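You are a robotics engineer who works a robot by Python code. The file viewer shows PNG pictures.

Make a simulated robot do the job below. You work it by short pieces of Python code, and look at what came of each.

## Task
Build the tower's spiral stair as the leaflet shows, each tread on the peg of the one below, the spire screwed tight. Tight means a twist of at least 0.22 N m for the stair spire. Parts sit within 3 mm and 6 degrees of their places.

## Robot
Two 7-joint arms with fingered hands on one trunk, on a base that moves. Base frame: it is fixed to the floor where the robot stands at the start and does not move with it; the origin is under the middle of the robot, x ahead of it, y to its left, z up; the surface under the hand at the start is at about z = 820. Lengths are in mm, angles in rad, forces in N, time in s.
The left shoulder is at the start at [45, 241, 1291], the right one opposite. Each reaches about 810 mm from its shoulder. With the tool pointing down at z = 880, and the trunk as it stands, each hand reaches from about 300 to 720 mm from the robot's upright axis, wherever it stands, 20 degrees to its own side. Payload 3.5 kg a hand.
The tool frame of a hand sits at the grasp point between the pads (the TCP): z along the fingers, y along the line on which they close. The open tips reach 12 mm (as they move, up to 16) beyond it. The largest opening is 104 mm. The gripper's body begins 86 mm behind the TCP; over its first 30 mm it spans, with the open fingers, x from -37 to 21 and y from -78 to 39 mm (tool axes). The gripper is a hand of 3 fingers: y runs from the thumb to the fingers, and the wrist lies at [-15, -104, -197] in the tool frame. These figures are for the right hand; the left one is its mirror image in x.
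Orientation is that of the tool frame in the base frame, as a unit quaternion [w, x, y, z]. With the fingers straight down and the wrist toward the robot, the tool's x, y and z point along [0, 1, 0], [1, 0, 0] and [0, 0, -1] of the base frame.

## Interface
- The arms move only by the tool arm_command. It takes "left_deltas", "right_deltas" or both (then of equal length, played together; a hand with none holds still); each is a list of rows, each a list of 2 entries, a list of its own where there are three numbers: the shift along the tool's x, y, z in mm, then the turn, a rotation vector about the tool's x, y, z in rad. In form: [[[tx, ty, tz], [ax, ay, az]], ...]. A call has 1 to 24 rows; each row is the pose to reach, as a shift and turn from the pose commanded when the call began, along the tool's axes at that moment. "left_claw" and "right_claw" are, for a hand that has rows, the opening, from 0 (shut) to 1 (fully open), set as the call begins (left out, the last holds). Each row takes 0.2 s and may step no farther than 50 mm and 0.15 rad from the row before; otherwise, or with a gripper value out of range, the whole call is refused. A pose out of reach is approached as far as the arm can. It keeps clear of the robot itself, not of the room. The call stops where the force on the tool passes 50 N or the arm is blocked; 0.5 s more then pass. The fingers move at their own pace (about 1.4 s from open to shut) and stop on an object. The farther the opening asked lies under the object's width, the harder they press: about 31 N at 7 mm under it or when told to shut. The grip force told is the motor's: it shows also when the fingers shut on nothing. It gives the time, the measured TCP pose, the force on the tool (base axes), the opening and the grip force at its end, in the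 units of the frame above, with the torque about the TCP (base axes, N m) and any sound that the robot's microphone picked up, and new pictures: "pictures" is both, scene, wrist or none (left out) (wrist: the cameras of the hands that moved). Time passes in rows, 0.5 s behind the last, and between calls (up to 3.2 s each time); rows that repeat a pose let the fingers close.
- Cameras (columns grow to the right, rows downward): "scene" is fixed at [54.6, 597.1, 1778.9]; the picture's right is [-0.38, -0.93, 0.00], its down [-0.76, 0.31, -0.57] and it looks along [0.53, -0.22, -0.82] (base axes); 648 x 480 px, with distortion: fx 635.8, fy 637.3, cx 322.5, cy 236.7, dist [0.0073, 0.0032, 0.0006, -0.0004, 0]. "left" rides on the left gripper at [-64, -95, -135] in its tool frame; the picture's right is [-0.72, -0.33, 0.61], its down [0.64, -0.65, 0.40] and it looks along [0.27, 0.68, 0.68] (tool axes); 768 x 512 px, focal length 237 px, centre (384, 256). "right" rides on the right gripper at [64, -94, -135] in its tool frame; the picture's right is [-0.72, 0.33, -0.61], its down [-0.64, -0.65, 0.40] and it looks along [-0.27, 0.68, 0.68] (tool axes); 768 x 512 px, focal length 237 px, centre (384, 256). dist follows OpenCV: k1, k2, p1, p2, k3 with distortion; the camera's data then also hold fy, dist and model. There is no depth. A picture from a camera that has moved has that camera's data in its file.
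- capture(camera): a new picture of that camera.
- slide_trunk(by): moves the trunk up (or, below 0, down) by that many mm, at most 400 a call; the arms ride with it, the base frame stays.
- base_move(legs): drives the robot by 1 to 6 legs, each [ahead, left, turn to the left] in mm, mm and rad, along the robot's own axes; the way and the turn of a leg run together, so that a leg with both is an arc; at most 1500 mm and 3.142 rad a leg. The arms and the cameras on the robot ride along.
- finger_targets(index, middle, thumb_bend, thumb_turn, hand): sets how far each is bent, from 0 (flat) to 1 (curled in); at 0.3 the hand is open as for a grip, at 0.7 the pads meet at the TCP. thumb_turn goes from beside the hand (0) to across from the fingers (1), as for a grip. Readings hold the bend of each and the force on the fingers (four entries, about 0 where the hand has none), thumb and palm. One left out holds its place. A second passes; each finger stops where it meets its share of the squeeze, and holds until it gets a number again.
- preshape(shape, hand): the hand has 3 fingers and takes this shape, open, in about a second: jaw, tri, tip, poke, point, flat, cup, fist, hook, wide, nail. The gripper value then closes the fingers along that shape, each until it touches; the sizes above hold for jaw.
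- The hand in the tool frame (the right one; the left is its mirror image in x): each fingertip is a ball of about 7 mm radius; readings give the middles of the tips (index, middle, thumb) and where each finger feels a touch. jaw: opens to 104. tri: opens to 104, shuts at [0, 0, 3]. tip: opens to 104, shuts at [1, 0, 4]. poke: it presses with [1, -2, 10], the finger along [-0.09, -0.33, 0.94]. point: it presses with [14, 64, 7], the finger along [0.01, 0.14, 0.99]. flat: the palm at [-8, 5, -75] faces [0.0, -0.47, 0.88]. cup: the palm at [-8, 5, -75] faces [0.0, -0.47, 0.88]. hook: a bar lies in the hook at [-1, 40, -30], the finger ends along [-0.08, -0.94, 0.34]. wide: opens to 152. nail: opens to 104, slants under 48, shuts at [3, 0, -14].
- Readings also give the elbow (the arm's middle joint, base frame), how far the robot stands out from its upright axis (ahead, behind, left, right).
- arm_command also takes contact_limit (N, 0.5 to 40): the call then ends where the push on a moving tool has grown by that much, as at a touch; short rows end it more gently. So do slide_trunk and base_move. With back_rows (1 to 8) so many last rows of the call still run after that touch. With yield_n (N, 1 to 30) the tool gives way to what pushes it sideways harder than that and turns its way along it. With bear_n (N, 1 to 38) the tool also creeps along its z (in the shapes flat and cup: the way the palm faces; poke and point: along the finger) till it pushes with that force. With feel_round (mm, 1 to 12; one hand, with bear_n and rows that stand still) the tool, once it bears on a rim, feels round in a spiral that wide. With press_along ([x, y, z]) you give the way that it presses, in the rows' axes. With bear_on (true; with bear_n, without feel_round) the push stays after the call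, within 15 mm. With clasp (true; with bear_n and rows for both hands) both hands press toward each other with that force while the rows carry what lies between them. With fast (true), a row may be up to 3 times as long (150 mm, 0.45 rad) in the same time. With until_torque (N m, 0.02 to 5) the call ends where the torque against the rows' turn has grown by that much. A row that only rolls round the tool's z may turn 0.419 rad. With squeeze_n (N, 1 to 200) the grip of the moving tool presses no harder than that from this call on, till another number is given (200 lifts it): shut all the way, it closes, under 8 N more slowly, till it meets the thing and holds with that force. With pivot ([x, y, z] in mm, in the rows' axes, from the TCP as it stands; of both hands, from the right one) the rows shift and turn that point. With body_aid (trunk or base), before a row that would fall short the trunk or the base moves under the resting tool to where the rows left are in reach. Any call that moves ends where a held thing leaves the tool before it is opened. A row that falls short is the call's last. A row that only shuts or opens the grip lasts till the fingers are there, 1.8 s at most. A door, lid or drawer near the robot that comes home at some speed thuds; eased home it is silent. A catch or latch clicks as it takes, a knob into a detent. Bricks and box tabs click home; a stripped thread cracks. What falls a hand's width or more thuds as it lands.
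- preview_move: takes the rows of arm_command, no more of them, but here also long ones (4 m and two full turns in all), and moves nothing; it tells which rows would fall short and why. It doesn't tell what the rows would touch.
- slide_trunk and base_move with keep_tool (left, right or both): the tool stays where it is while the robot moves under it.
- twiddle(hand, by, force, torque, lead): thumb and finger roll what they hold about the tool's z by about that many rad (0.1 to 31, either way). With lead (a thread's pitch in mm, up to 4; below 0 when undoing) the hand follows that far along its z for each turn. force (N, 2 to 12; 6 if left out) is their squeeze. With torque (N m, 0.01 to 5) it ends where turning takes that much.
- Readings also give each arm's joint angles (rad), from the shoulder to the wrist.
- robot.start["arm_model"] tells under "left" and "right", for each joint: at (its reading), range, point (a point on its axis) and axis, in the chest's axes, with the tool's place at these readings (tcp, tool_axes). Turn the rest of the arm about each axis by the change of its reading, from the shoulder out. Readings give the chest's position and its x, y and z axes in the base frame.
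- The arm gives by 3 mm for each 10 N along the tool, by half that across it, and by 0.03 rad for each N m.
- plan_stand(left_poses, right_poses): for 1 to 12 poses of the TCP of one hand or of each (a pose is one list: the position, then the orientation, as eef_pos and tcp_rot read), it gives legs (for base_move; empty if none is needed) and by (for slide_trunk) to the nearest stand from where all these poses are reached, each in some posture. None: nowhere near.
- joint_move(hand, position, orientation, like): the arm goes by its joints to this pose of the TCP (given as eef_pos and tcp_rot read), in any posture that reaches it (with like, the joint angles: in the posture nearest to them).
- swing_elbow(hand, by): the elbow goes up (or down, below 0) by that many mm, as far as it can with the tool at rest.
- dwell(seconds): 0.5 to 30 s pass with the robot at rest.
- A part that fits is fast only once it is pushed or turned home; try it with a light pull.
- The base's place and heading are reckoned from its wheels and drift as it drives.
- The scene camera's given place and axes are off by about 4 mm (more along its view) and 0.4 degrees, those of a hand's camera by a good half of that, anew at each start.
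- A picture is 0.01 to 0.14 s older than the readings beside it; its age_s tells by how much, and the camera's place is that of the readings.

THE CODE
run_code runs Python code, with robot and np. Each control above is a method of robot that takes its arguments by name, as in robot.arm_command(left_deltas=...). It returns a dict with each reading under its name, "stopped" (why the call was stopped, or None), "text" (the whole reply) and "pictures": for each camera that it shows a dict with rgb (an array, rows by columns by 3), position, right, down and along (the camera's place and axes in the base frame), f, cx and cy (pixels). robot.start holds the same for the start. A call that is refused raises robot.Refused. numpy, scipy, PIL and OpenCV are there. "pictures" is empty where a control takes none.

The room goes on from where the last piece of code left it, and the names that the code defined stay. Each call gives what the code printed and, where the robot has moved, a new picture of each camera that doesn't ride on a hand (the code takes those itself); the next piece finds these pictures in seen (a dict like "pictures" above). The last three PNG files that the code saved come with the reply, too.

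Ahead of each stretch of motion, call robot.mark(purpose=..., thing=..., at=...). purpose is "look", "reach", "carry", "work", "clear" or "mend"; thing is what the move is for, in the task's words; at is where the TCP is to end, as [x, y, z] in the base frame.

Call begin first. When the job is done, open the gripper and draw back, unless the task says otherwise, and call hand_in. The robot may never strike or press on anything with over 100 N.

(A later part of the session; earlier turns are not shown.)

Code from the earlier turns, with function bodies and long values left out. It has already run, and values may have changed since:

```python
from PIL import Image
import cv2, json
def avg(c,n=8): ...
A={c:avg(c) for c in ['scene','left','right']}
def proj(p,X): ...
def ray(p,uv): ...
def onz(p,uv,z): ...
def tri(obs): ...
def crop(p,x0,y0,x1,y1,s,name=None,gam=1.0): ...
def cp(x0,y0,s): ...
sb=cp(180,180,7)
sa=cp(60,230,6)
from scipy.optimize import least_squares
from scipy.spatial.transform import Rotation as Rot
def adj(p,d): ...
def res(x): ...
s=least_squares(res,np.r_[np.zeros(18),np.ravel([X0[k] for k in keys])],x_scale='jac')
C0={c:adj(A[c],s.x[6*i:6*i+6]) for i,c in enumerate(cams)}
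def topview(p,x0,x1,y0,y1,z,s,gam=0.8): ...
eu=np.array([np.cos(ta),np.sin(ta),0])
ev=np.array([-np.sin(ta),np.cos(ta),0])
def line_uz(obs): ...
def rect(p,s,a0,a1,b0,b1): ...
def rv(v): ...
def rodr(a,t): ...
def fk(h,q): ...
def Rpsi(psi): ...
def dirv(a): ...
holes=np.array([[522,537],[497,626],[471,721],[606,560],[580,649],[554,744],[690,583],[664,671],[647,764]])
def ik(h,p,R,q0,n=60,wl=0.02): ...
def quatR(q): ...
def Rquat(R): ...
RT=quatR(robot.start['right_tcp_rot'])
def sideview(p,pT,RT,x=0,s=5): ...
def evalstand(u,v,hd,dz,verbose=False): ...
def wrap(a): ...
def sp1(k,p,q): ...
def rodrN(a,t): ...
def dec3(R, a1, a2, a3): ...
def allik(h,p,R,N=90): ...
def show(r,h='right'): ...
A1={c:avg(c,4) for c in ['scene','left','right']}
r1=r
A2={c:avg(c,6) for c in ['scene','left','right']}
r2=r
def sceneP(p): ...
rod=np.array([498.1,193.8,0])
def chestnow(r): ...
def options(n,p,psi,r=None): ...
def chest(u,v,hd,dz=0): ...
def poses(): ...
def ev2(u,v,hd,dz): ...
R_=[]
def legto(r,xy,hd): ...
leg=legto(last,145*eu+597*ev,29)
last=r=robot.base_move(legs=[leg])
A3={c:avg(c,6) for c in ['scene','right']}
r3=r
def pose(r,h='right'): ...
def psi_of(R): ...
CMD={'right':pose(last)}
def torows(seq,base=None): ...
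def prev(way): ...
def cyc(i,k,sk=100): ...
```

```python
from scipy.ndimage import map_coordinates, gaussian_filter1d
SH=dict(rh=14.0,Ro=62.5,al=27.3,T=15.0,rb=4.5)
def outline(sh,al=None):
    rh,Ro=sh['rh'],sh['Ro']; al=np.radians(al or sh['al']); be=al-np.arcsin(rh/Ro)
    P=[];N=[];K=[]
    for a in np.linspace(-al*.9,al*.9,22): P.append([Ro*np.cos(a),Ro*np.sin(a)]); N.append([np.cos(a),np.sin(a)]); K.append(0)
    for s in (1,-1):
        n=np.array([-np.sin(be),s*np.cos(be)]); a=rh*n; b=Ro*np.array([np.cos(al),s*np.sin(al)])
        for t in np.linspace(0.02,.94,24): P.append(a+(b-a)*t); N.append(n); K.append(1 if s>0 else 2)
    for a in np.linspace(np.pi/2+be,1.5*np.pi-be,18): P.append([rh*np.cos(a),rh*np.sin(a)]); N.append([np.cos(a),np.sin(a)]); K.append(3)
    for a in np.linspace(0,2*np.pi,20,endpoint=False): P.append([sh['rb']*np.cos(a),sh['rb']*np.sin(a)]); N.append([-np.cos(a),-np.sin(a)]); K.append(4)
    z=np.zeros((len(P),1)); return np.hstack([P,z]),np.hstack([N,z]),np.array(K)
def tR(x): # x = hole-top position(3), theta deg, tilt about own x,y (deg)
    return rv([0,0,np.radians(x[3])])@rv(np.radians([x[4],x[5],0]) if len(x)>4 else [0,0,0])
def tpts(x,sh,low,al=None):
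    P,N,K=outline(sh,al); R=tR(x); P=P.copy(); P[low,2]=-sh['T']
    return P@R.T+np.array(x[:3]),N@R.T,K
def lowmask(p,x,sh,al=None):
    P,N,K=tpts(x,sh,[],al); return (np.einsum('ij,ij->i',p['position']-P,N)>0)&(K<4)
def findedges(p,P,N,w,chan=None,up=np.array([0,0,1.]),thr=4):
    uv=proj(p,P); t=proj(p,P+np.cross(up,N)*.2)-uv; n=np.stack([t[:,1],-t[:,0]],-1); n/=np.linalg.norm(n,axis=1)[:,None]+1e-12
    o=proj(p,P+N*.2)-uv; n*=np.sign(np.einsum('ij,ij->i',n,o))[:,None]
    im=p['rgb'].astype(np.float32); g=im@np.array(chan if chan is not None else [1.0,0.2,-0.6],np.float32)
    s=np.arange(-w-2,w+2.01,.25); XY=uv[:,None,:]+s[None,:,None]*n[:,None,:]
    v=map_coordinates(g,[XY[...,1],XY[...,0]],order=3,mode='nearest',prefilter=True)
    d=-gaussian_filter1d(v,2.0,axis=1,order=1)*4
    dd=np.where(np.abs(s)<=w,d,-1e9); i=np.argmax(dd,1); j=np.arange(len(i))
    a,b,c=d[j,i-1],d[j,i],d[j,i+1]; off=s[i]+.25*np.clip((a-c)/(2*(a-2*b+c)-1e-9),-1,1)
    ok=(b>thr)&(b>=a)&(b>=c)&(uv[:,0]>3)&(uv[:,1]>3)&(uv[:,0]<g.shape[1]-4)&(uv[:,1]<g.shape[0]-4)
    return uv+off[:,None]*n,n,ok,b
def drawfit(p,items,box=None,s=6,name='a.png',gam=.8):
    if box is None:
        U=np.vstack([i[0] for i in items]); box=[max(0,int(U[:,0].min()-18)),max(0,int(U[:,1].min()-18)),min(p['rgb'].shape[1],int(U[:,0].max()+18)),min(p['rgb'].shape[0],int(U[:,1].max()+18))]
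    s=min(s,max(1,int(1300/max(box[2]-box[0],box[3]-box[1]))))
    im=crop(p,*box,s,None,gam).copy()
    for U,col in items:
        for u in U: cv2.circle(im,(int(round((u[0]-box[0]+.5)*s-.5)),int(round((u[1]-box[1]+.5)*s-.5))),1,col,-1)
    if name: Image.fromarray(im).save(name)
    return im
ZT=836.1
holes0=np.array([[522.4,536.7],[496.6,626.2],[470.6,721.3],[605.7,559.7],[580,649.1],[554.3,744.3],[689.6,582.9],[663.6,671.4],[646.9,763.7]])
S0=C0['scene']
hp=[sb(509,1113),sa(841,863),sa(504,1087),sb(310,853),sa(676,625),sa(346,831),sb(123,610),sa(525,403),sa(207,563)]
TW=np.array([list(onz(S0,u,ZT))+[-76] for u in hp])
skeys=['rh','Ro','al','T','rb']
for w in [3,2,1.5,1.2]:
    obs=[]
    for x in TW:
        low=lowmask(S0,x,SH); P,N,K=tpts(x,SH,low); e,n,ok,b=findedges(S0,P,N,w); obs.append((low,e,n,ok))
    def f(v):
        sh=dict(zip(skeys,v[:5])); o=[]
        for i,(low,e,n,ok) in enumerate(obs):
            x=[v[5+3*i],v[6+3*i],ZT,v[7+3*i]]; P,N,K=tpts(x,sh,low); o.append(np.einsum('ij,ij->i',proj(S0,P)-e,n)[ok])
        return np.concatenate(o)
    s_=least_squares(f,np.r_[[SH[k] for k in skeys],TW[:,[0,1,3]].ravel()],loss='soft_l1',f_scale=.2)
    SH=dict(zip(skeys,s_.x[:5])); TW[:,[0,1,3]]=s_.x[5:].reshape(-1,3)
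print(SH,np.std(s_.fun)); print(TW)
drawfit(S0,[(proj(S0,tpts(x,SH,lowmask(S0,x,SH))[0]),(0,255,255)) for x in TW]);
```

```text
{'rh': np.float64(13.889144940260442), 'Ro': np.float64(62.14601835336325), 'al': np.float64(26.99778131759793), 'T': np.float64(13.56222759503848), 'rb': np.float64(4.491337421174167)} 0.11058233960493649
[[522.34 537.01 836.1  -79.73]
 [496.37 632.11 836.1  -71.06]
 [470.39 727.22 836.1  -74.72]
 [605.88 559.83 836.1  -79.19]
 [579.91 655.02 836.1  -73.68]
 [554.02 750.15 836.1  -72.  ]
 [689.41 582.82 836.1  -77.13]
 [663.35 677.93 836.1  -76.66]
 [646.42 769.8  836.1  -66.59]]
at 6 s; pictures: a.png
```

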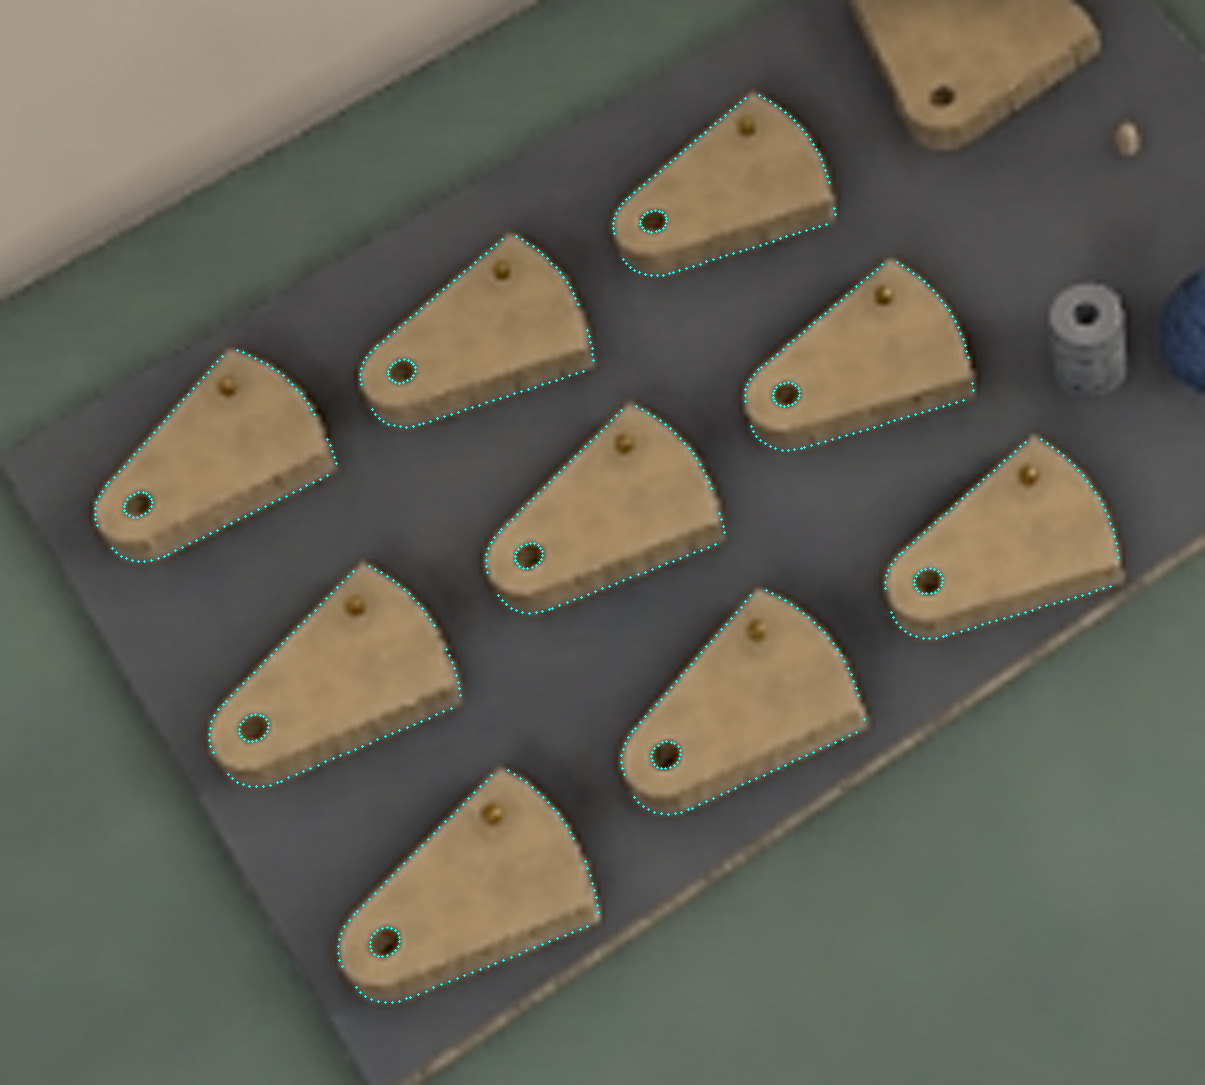

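```python
SH=dict(rh=14.0,Ro=62.0,al=27.0,T=14.0,rb=4.4)
dR0=s.x[12:18]  # right camera correction found at the start, in base axes
MOUNT=np.r_[RT.T@dR0[:3],RT.T@dR0[3:]]
def camR(p,r,m=None):
    m=MOUNT if m is None else m; R=quatR(r['right_tcp_rot'])
    return adj(p,np.r_[R@m[:3],R@m[3:]])
def w2o(x,o):
    c0=np.array([570,650,0.]); x=np.array(x,float); x[:3]=rv([0,0,np.radians(o[3])])@(x[:3]-c0)+c0+o[:3]
    if len(x)>3: x[3]+=o[3]
    return x
p=camR(A3['right'],r3)
pts={2:(781/2,819/2),1:(857/2,903/2),4:(887/2,805/2),3:(944/2,875/2),6:(963/2,795/2)}
for i,uv in pts.items(): print(i,onz(p,np.array(uv)-.25,ZT)-TW[i,:3])
o=np.r_[np.mean([onz(p,np.array(uv)-.25,ZT)-TW[i,:3] for i,uv in pts.items()],0),0]
ids=[0,1,2,3,4,6,7]
for w in [3,2,1.5,1.2]:
    obs=[]
    for i in ids:
        x=w2o(TW[i],o); low=lowmask(p,x,SH); P,N,K=tpts(x,SH,low); e,n,ok,b=findedges(p,P,N,w); obs.append((low,e,n,ok))
    def f(v): return np.concatenate([np.einsum('ij,ij->i',proj(p,tpts(w2o(TW[i],v),SH,low)[0])-e,n)[ok] for i,(low,e,n,ok) in zip(ids,obs)])
    s_=least_squares(f,o,loss='soft_l1',f_scale=.2); o=s_.x
print(o,np.std(s_.fun)); OD=o.copy()
drawfit(p,[(proj(p,tpts(w2o(x,o),SH,lowmask(p,w2o(x,o),SH))[0]),(0,255,255)) for x in TW]);
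```

```text
2 [ 2.04 -7.73  0.  ]
1 [ 3.95 -8.21  0.  ]
4 [ 1.63 -6.98 -0.  ]
3 [-1.04 -2.26  0.  ]
6 [ 0.42 -5.73  0.  ]
[ 3.57 -7.56  0.02  0.13] 0.25921396946912856
at 6 s; pictures: a.png
```

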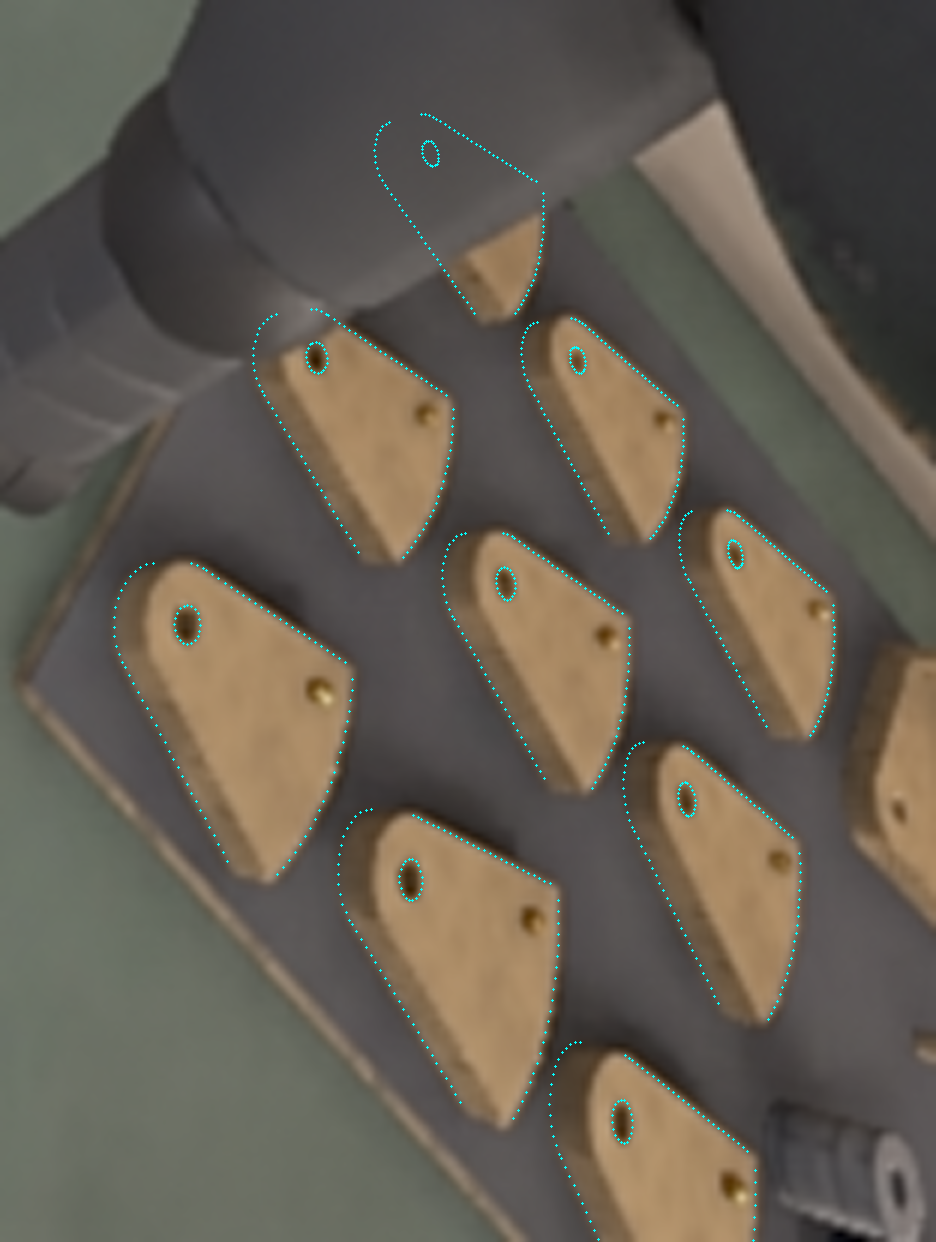

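```python
from scipy.interpolate import CubicSpline, PchipInterpolator
CMD['right']=(np.array(last['right_eef_pos'],float),Rpsi(28.85)); CPSI=[28.85]
LOG=[]
def plan(way,vmax=42,wmax=7.6,ease=True,nmin=2):
    # way: list of (p,psi); a smooth curve through them, sampled in rows
    K=np.array([np.r_[CMD['right'][0],CPSI[0]]]+[np.r_[p,s] for p,s in way],float)
    d=np.maximum(np.linalg.norm(np.diff(K[:,:3],axis=0),axis=1)/vmax,np.abs(np.diff(K[:,3]))/wmax)+1e-6
    t=np.r_[0,np.cumsum(d)]; cs=PchipInterpolator(t,K); Z=cs(np.linspace(0,t[-1],600))
    L=np.r_[0,np.cumsum(np.maximum(np.linalg.norm(np.diff(Z[:,:3],axis=0),axis=1)/vmax,np.abs(np.diff(Z[:,3]))/wmax)+1e-9)]
    n=max(nmin,int(np.ceil(L[-1]+(1.3 if ease else 0)))); w=np.ones(n)
    if ease and n>=4: w[0]=.55; w[-1]=.35; w[-2]=.8
    u=np.cumsum(w)/w.sum()*L[-1]
    return np.stack([np.interp(u,L,Z[:,j]) for j in range(4)],-1)
def run(Z,claw=None,quiet=False,**kw):
    global last
    for a in range(0,len(Z),24):
        z=Z[a:a+24]; seq=[(x[:3],Rpsi(x[3])) for x in z]
        args=dict(right_deltas=torows(seq),**kw)
        if claw is not None and a==0: args['right_claw']=float(claw)
        last=r=robot.arm_command(**args)
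        CMD['right']=seq[-1]; CPSI[0]=z[-1,3]
        pm,Rm=pose(r)
        if r['stopped']: break
    if not quiet: show(r)
    print(' meas-cmd',pm-CMD['right'][0],np.degrees(Rot.from_matrix(Rm@CMD['right'][1].T).as_rotvec()))
    return r
def chk(Z):
    idx=np.unique(np.round(np.linspace(0,len(Z)-1,min(24,len(Z)))).astype(int))
    t=robot.preview_move(right_deltas=torows([(x[:3],Rpsi(x[3])) for x in Z[idx]]))['text'].split('\n')[0]
    print(len(Z),'rows:',t); return t.startswith('every row')
VIEWS=[]
def look(tag,n=4,scene=False):
    p=avg('right',n); v=dict(tag=tag,p=p,r=last,cmd=(CMD['right'][0].copy(),CMD['right'][1].copy()))
    if scene: v['s']=avg('scene',2)
    VIEWS.append(v); return v
def gripgeom(sk,xh=36):
    a=np.radians(104-sk); b=np.radians(sk-76)
    yf=np.mean([(21+np.sin(a)*(xh-x))/np.cos(a) for x in (6,-11)]); yt=-(21+np.sin(b)*xh)/np.cos(b)
    return np.array([xh,-(yf+yt)/2]),yf-yt-14
def grippose(x,sk,ztcp):
    h,w=gripgeom(sk); psi=x[3]+sk; R=Rpsi(psi); p=np.array(x[:3])-R@np.r_[h,0]; p[2]=ztcp
    return p,psi
print(gripgeom(100),gripgeom(90))
x=w2o(TW[2],OD); g,psi=grippose(x,100,840); print(g,psi)
Z=plan([(g+[-8,12,110],psi+1),(g+[0,0,40],psi)])
if chk(Z):
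    robot.mark(purpose='reach',thing='first tread',at=[float(a) for a in g])
    r=run(Z,claw=0.68); v=look('app0')
    p=camR(v['p'],last); pm,Rm=pose(last); print(Rm.T@(v['p']['position']-pm),Rm.T@v['p']['along'])
    drawfit(p,[(proj(p,tpts(w2o(x,OD),SH,lowmask(p,w2o(x,OD),SH))[0]),(0,255,255)) for x in TW[[1,2,4,5,7,8]]],box=[130,130,560,512])
```

```text
(array([36.  ,  7.64]), np.float64(48.75905663926405)) (array([36.  , -0.31]), np.float64(47.860708644512684))
[482.33 683.64 840.  ] 25.40742834143491
10 rows: every row is in reach
stop: None | t 8.7
 pos [482.5, 683.4, 879.8] psi 25.42 zaxis [-0. -0. -1.] F [-1.0, 0.0, 0.4] T [0.01, 0.01, -0.01] open 71.3 grip 0.1
 q [1.487, 0.808, -1.859, 2.1, -2.594, 1.248, -1.508] elbow [444.9, 367.6, 1165.3] chest [20.9, 635.1, 1222.2]
 tips [[6.1, 41.7, 4.4], [-11.7, 41.6, 4.1], [-0.3, -42.6, 3.4]] ff [0.1, 0.0, 0.0, 0.0, 0.0, 0.1]
  ["right joints allow a turn about the tool's z of: [5.236, -0.873]"]
 meas-cmd [ 0.17 -0.24 -0.2 ] [-0.13  0.22  0.01]
[  64.6   -95.65 -135.  ] [-0.27  0.68  0.68]
at 9 s; pictures: scene, a.png
```

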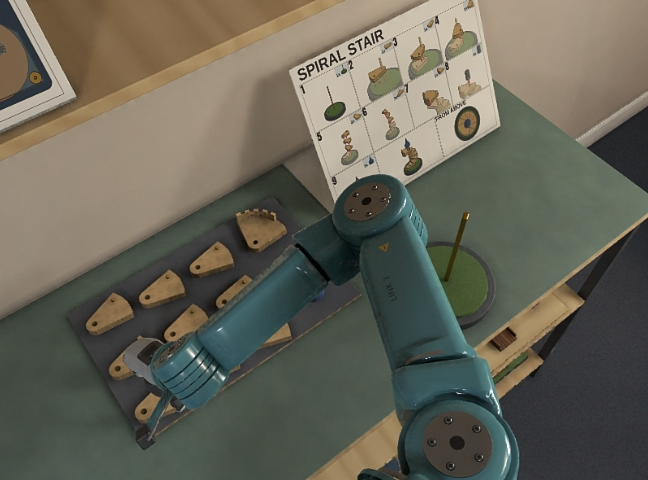

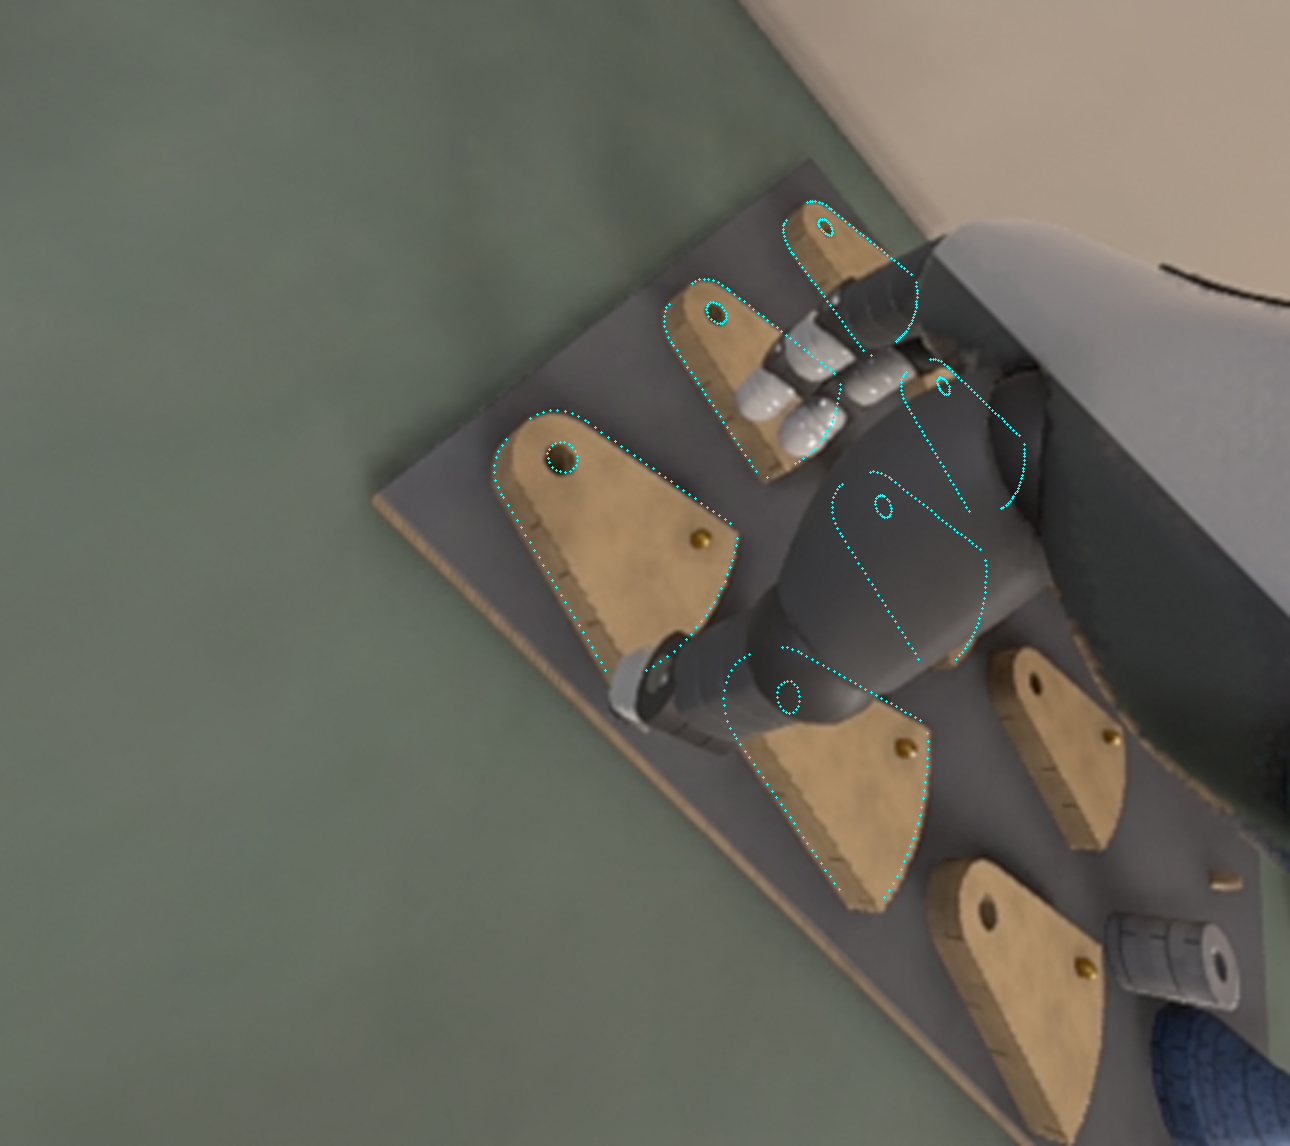

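```python
def camM(p): return np.array([p['right'],p['down'],p['along']]).T
ref=None
for p_,r_ in [(A['right'],robot.start),(A1['right'],r1),(A2['right'],r2),(A3['right'],r3),(VIEWS[0]['p'],VIEWS[0]['r'])]:
    pm,Rm=pose(r_); M=Rm.T@camM(p_); ref=M if ref is None else ref
    print(Rm.T@(p_['position']-pm),np.degrees(Rot.from_matrix(M@ref.T).as_rotvec()))
for i in range(3):
    q=robot.capture(camera='right'); print(q['pictures']['right']['position'],q['pictures']['right']['along'],q.get('right_eef_pos'),q.get('right_tcp_rot'))
print(q['text'])
v=VIEWS[0]; p=camR(v['p'],v['r'])
def fit1(p,x,free=(0,1,3),mask=None,ws=(3,2,1.5,1.2),al=None,prior=None,sh=None):
    x=np.array(x,float); free=list(free); sh=sh or SH; x0=x.copy()
    for w in ws:
        low=lowmask(p,x,sh,al); P,N,K=tpts(x,sh,low,al); e,n,ok,b=findedges(p,P,N,w)
        if mask is not None: ok&=mask(P,K)
        def f(v):
            y=x.copy(); y[free]=v
            r=np.einsum('ij,ij->i',proj(p,tpts(y,sh,low,al)[0])-e,n)[ok]
            return r if prior is None else np.r_[r,((y-x0)*prior)[free]]
        s_=least_squares(f,x[free],loss='cauchy',f_scale=.25); x[free]=s_.x
    return x,dict(rms=np.sqrt(np.mean(s_.fun**2)),med=np.median(np.abs(s_.fun)),n=ok.sum(),e=e[ok],uv=proj(p,tpts(x,sh,low,al)[0]))
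for i in [2,5,1,0,3]:
    x,inf=fit1(p,w2o(TW[i],OD)); x2,inf2=fit1(p,x,(0,1,2,3)); print(i,x-w2o(TW[i],OD),round(inf['med'],2),x2-w2o(TW[i],OD),round(inf2['med'],2),inf['n'])
crop(v['p'],280,250,400,380,10,'a.png',.8);
```

```text
[  64.   -94.5 -136.3] [ 0.  0. -0.]
[  64.69  -93.61 -136.34] [-0.01 -0.11 -0.11]
[  64.03  -93.57 -134.28] [-0.11  0.14 -0.04]
[  64.52  -94.04 -133.6 ] [-0.13 -0.09 -0.09]
[  64.6   -95.65 -135.  ] [ 0.06 -0.14 -0.1 ]
[ 368.9  701.  1015.2] [ 0.73  0.05 -0.68] None None
[ 368.9  701.  1015.2] [ 0.73  0.05 -0.68] None None
[ 368.9  701.  1015.2] [ 0.73  0.05 -0.68] None None
taken
2 [-1.19 -0.47  0.   -0.01] 0.12 [-1.91 -0.7   1.35 -0.  ] 0.07 100
5 [-0.93 -0.44  0.    0.17] 0.08 [-2.24 -0.8   1.31  0.34] 0.09 87
1 [-0.9  -1.82  0.    0.17] 0.14 [-1.76 -0.86  1.27  0.11] 0.08 68
0 [-0.36 -2.33  0.    0.01] 0.2 [-1.5  -1.01  1.33  0.  ] 0.1 106
3 [ 0.45 -2.22  0.   -0.09] 0.1 [-0.6  -1.45  0.74 -0.02] 0.07 101
at 9 s; pictures: a.png
```

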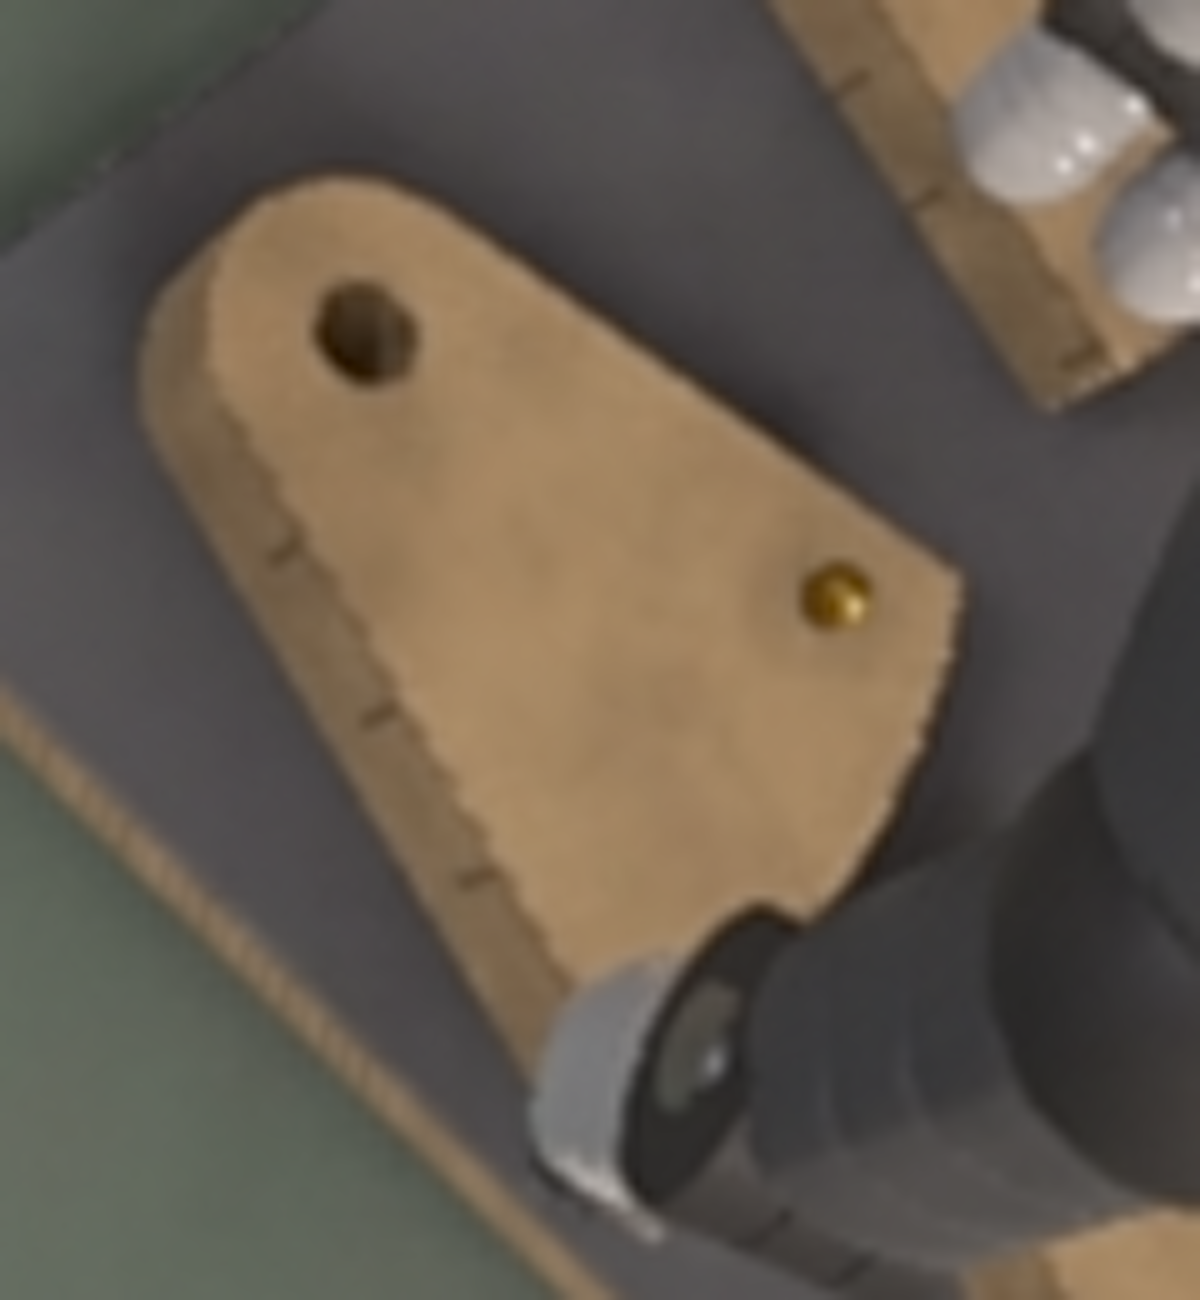

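```python
Ms=[];Ts=[]
for p_,r_ in [(A['right'],robot.start),(A1['right'],r1),(A2['right'],r2),(A3['right'],r3),(VIEWS[0]['p'],VIEWS[0]['r'])]:
    pm,Rm=pose(r_); Ms.append(Rm.T@camM(p_)); Ts.append(Rm.T@(p_['position']-pm))
CM=Rot.from_matrix(np.array(Ms)).mean().as_matrix(); CT=np.mean(Ts,0)
def campose(p):
    U,_,Vt=np.linalg.svd(camM(p)); R=(U@Vt)@CM.T; return p['position']-R@CT,R
def camdev(v):
    pc,Rc_=campose(v['p']); print(' cam-cmd',pc-v['cmd'][0],np.degrees(Rot.from_matrix(Rc_@v['cmd'][1].T).as_rotvec()))
camdev(VIEWS[0])
x,inf=fit1(p,w2o(TW[2],OD),(0,1,2,3)); g,psi=grippose(x,100,836.5); print(x,g,psi)
r=run(plan([(g,psi)],vmax=18))
def hold(n=1,claw=None,**kw): return run(np.array([np.r_[CMD['right'][0],CPSI[0]]]*n),claw=claw,**kw)
r=hold(1,claw=0.0,squeeze_n=20)
v=look('grip0'); camdev(v); print(r['right_bend'])
crop(v['p'],260,220,440,400,7,'a.png',.8);
```

```text
cam-cmd [-1.28 -0.88 -0.35] [-0.27  0.27  0.04]
[471.87 718.73 837.48 -74.59] [480.42 682.94 836.5 ] 25.40641027737736
stop: None | t 9.9
 pos [480.5, 682.2, 838.7] psi 25.32 zaxis [ 0.01  0.   -1.  ] F [-0.5, -2.6, 8.4] T [0.12, -0.32, -0.07] open 71.0 grip 0.1
 q [1.393, 0.777, -1.888, 2.028, -2.714, 1.204, -1.459] elbow [440.3, 372.3, 1143.5] chest [20.7, 634.4, 1222.0]
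 tips [[6.2, 42.5, 3.6], [-11.0, 42.1, 3.8], [-0.3, -42.6, 3.4]] ff [2.6, 5.2, 0.0, 0.0, 0.0, 0.0]
  ['right_touch: [[10.4, 46.8, 12.3], [-8.6, 42.8, 10.6], -]', "right joints allow a turn about the tool's z of: [5.76, -1.047]"]
 meas-cmd [ 0.08 -0.74  2.2 ] [ 0.2  -0.54 -0.09]
stop: None | t 11.1
 pos [481.8, 682.4, 839.2] psi 25.32 zaxis [ 0.01  0.01 -1.  ] F [1.6, 0.0, 6.6] T [0.13, -0.26, -0.01] open 56.5 grip 0.0
 q [1.393, 0.777, -1.887, 2.028, -2.719, 1.203, -1.457] elbow [440.3, 372.3, 1143.5] chest [20.9, 634.6, 1221.9]
 tips [[5.6, 36.4, 4.6], [-10.6, 34.1, 4.1], [0.2, -34.7, 2.2]] ff [4.9, 2.0, 0.0, 0.1, 1.4, 0.0]
  ['right_mean force: [1.47, 0.15, 7.44]', 'right_touch: [[10.2, 38.7, 12.3], [-8.9, 32.8, 11.9], [-3.9, -36.7, 10.8]]', "right joints allow a turn about the tool's z of: [5.76, -1.047]"]
 meas-cmd [ 1.38 -0.54  2.7 ] [ 0.36 -0.5  -0.09]
 cam-cmd [ 0.93 -0.11  4.29] [ 0.34 -0.61 -0.14]
[0.47, 0.49, 0.48, 1.0]
at 11 s; pictures: scene, a.png
```

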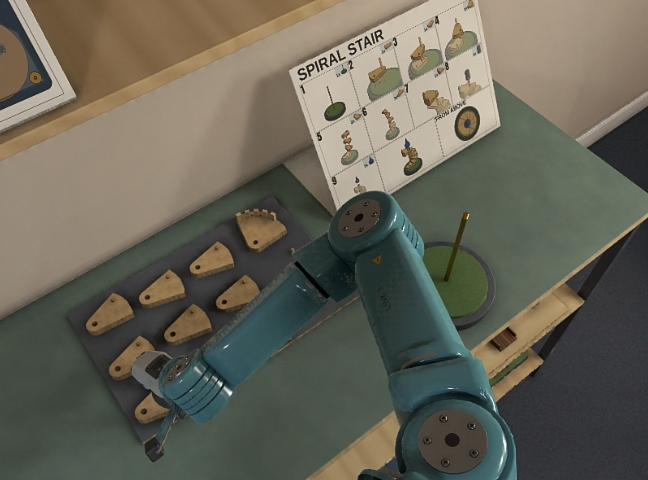

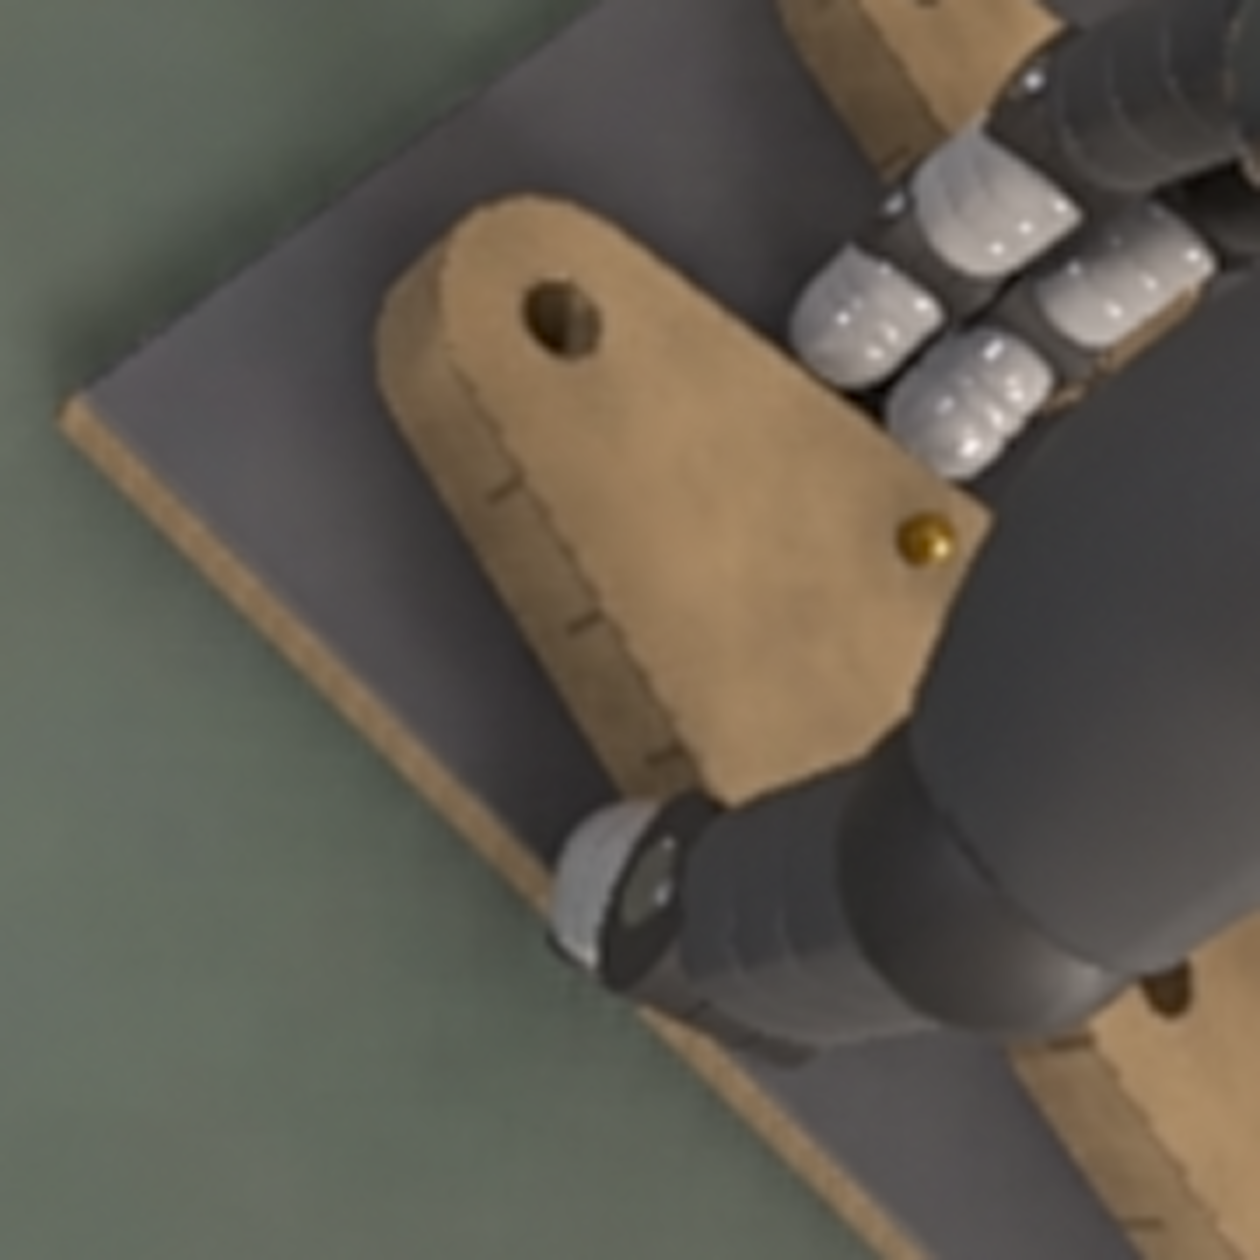

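```python
p=camR(v['p'],last); x_,inf=fit1(p,x,(0,1,2,3)); print(x_,inf['med'])
g=CMD['right'][0]+[0,0,4.0]
r=run(np.array([np.r_[g,CPSI[0]]]*5),claw=0.0,squeeze_n=20)
v=look('grip0b'); camdev(v); print(r['right_bend'])
crop(v['p'],260,220,440,400,7,'a.png',.8);
```

```text
[472.85 718.89 838.4  -74.78] 0.10053454645834257
stop: None | t 12.6
 pos [480.1, 682.8, 840.3] psi 25.32 zaxis [ 0.  0. -1.] F [0.8, 1.4, 1.9] T [0.04, -0.04, -0.02] open 44.7 grip 20.3
 q [1.398, 0.78, -1.887, 2.033, -2.704, 1.204, -1.463] elbow [438.8, 370.7, 1145.2] chest [21.2, 634.7, 1221.8]
 tips [[6.7, 23.4, 4.2], [-11.0, 28.1, 2.5], [0.2, -34.7, 2.2]] ff [3.2, 0.3, 0.0, 0.0, 1.4, 0.0]
  ['right_mean force: [0.8, 0.54, 2.49]', 'right_touch: [[8.5, 22.5, 9.2], -, [-2.3, -27.5, 3.5]]', "right joints allow a turn about the tool's z of: [5.76, -1.047]"]
 meas-cmd [-0.32 -0.14 -0.2 ] [ 0.    0.   -0.09]
 cam-cmd [-0.31 -0.75  0.58] [-0.04 -0.04 -0.17]
[0.56, 0.54, 0.5, 1.0]
at 13 s; pictures: scene, a.png
```

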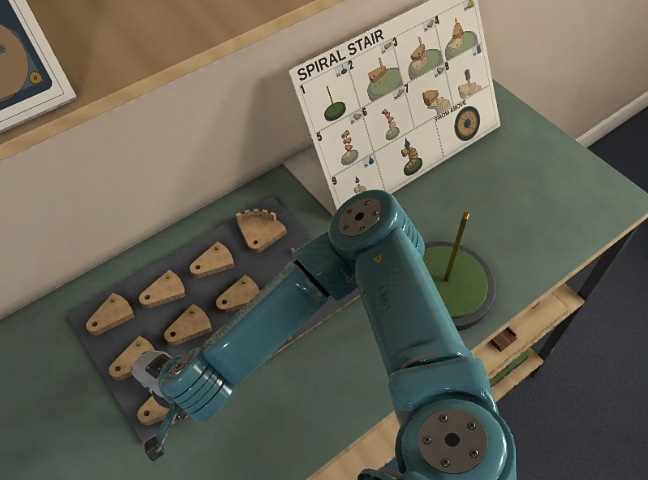

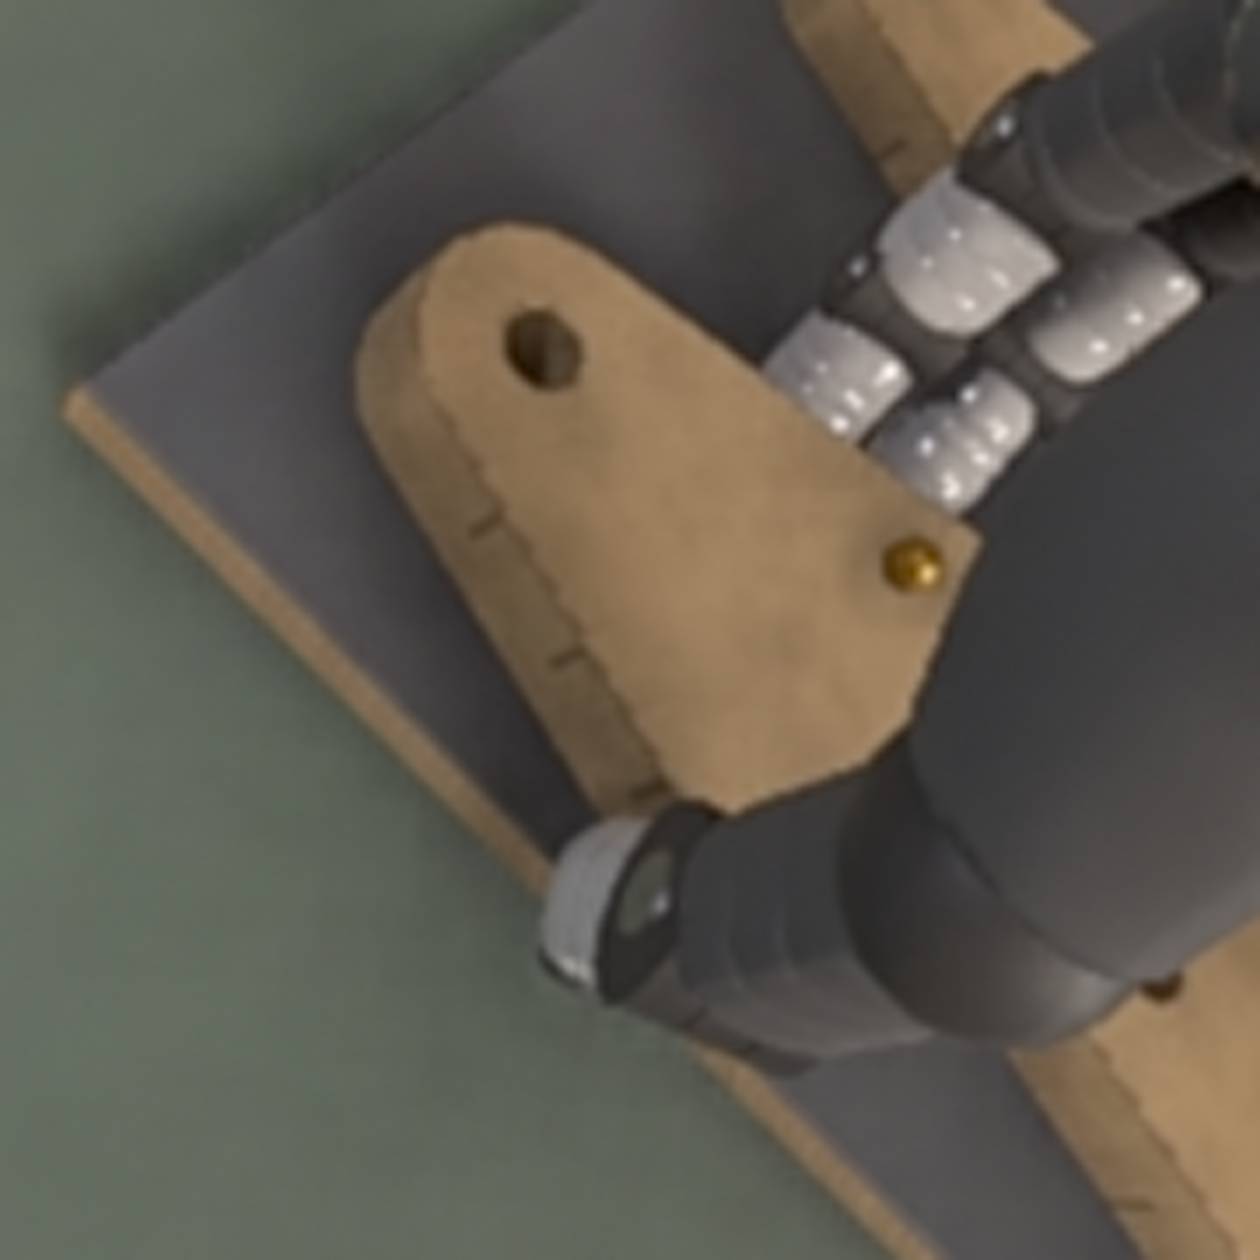

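```python
def toolcam(p,m=None):
    # the hand camera in a frame that rides with the tool: x=tool y, y=tool x, z up (tool at psi=0)
    m=MOUNT if m is None else m; R0=Rpsi(0); M=R0@rv(m[3:])@CM
    return dict(rgb=p['rgb'],position=R0@(CT+m[:3]),right=M[:,0],down=M[:,1],along=M[:,2],f=p['f'],cx=p['cx'],cy=p['cy'])
pt=toolcam(v['p']); xi,inf=fit1(pt,[4,36,-2,-100,0,0],(0,1,2,3),ws=(5,3,2,1.5)); print(xi,inf['med'],inf['n'])
xi6,inf=fit1(pt,xi,(0,1,2,3,4,5),ws=(1.5,1.2)); print(xi6,inf['med'],inf['n'])
drawfit(pt,[(inf['uv'],(0,255,255)),(inf['e'],(255,0,0))],s=10)
last=r=robot.dwell(seconds=0.5); show(r); print(r['right_bend'])
```

```text
[  4.39  35.83  -4.16 -99.44   0.     0.  ] 0.10757908366995744 82
[  4.45  35.76  -4.26 -98.89   0.16   0.99] 0.09493947377733647 79
stop: None | t 13.1
 pos [479.8, 682.8, 840.0] psi 25.32 zaxis [ 0.  0. -1.] F [0.5, 0.5, 2.9] T [0.04, -0.07, -0.01] open 38.8 grip 20.1
 q [1.398, 0.78, -1.887, 2.033, -2.702, 1.204, -1.463] elbow [438.8, 370.7, 1145.2] chest [21.6, 634.3, 1223.0]
 tips [[6.2, 21.3, 5.1], [-11.0, 25.8, 3.3], [-0.1, -32.0, 3.2]] ff [13.9, 7.1, 0.1, 0.1, 18.1, 0.1]
  ['right_mean force: [0.78, -0.14, 2.4]', 'right_touch: [[6.1, 18.3, 4.3], [-11.5, 22.6, 4.5], [-1.4, -26.9, 2.4]]']
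[0.58, 0.55, 0.54, 1.0]
at 13 s; pictures: scene, a.png
```

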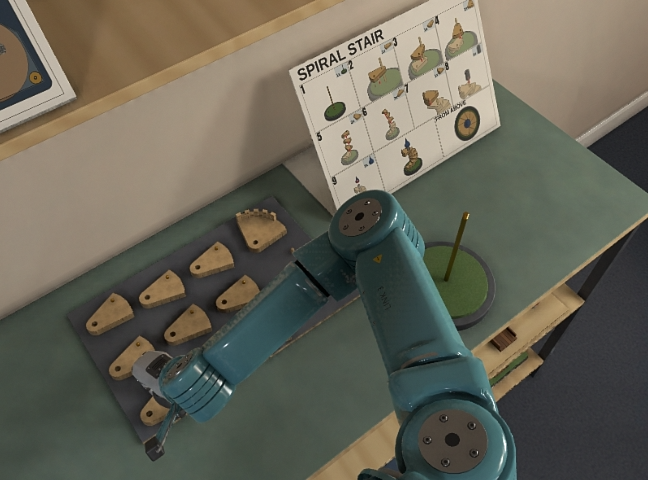

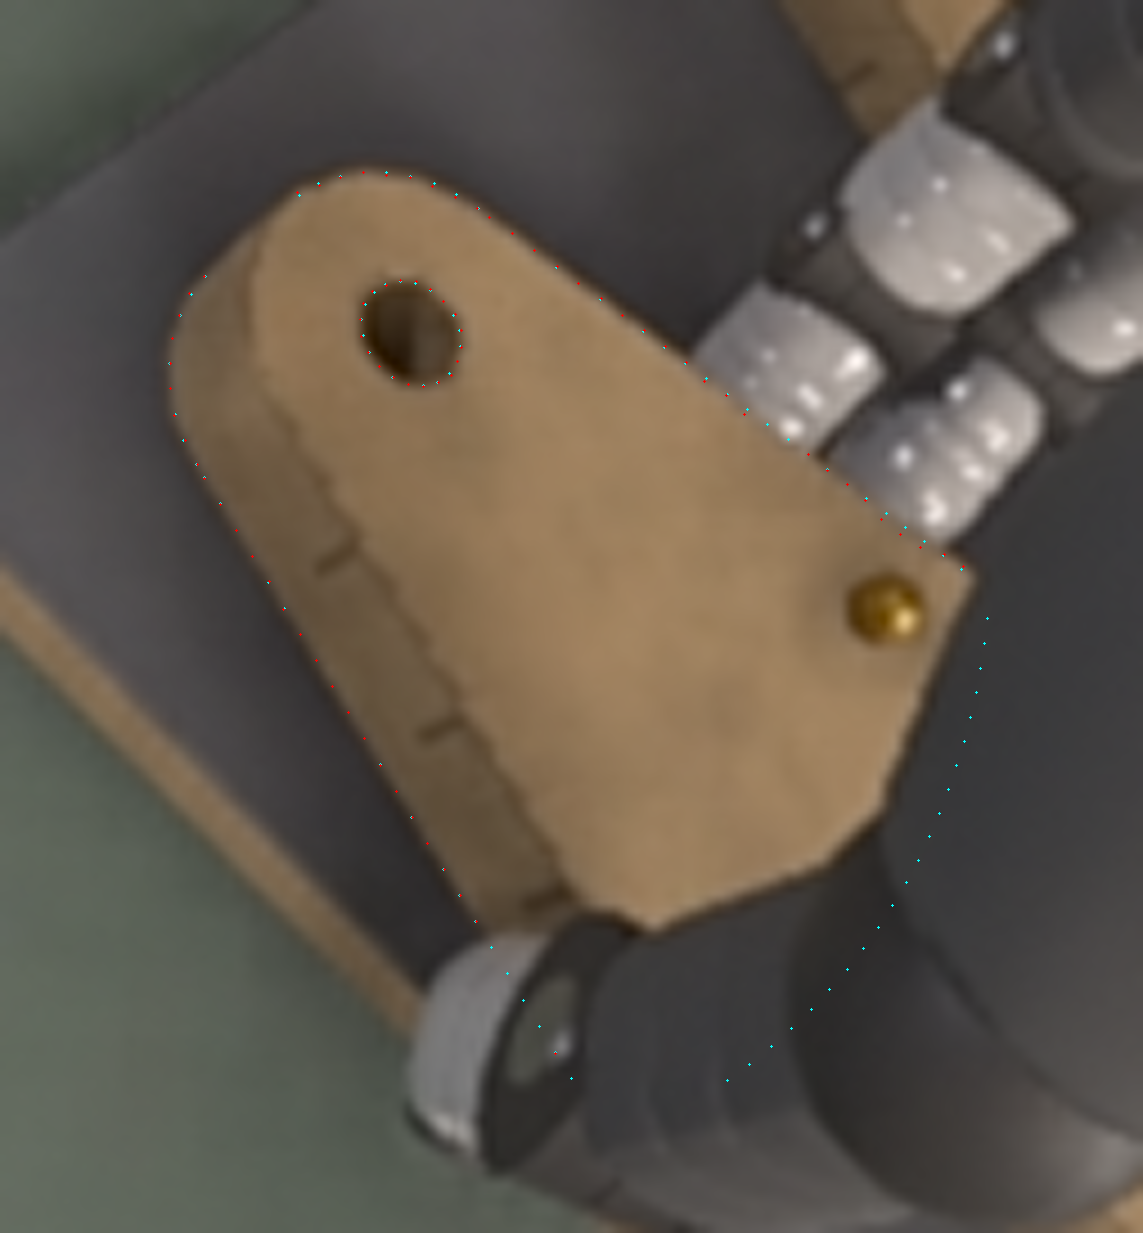

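```python
v=look('grip0c'); camdev(v)
def handmask(P,K): return (K!=0)
pt=toolcam(v['p']); xi,inf=fit1(pt,xi,(0,1,2,3),ws=(6,4,3,2,1.5),mask=handmask); print(xi,inf['med'],inf['n'])
xi6,inf=fit1(pt,xi,(0,1,2,3,4,5),ws=(1.5,1.2),mask=handmask); print(xi6,inf['med'],inf['n'])
drawfit(pt,[(inf['uv'],(0,255,255)),(inf['e'],(255,0,0))],s=10)
SS=sceneP(A3['scene']); crop(SS,385,195,515,335,9,'b.png',0.8);
```

```text
cam-cmd [-0.51 -0.72  0.31] [-0.08  0.   -0.15]
[  0.96  33.58  -3.43 -93.08   0.     0.  ] 0.12463696006804095 76
[  1.09  33.48  -3.64 -92.39   0.26   1.26] 0.08093652792444454 73
at 13 s; pictures: a.png, b.png
```

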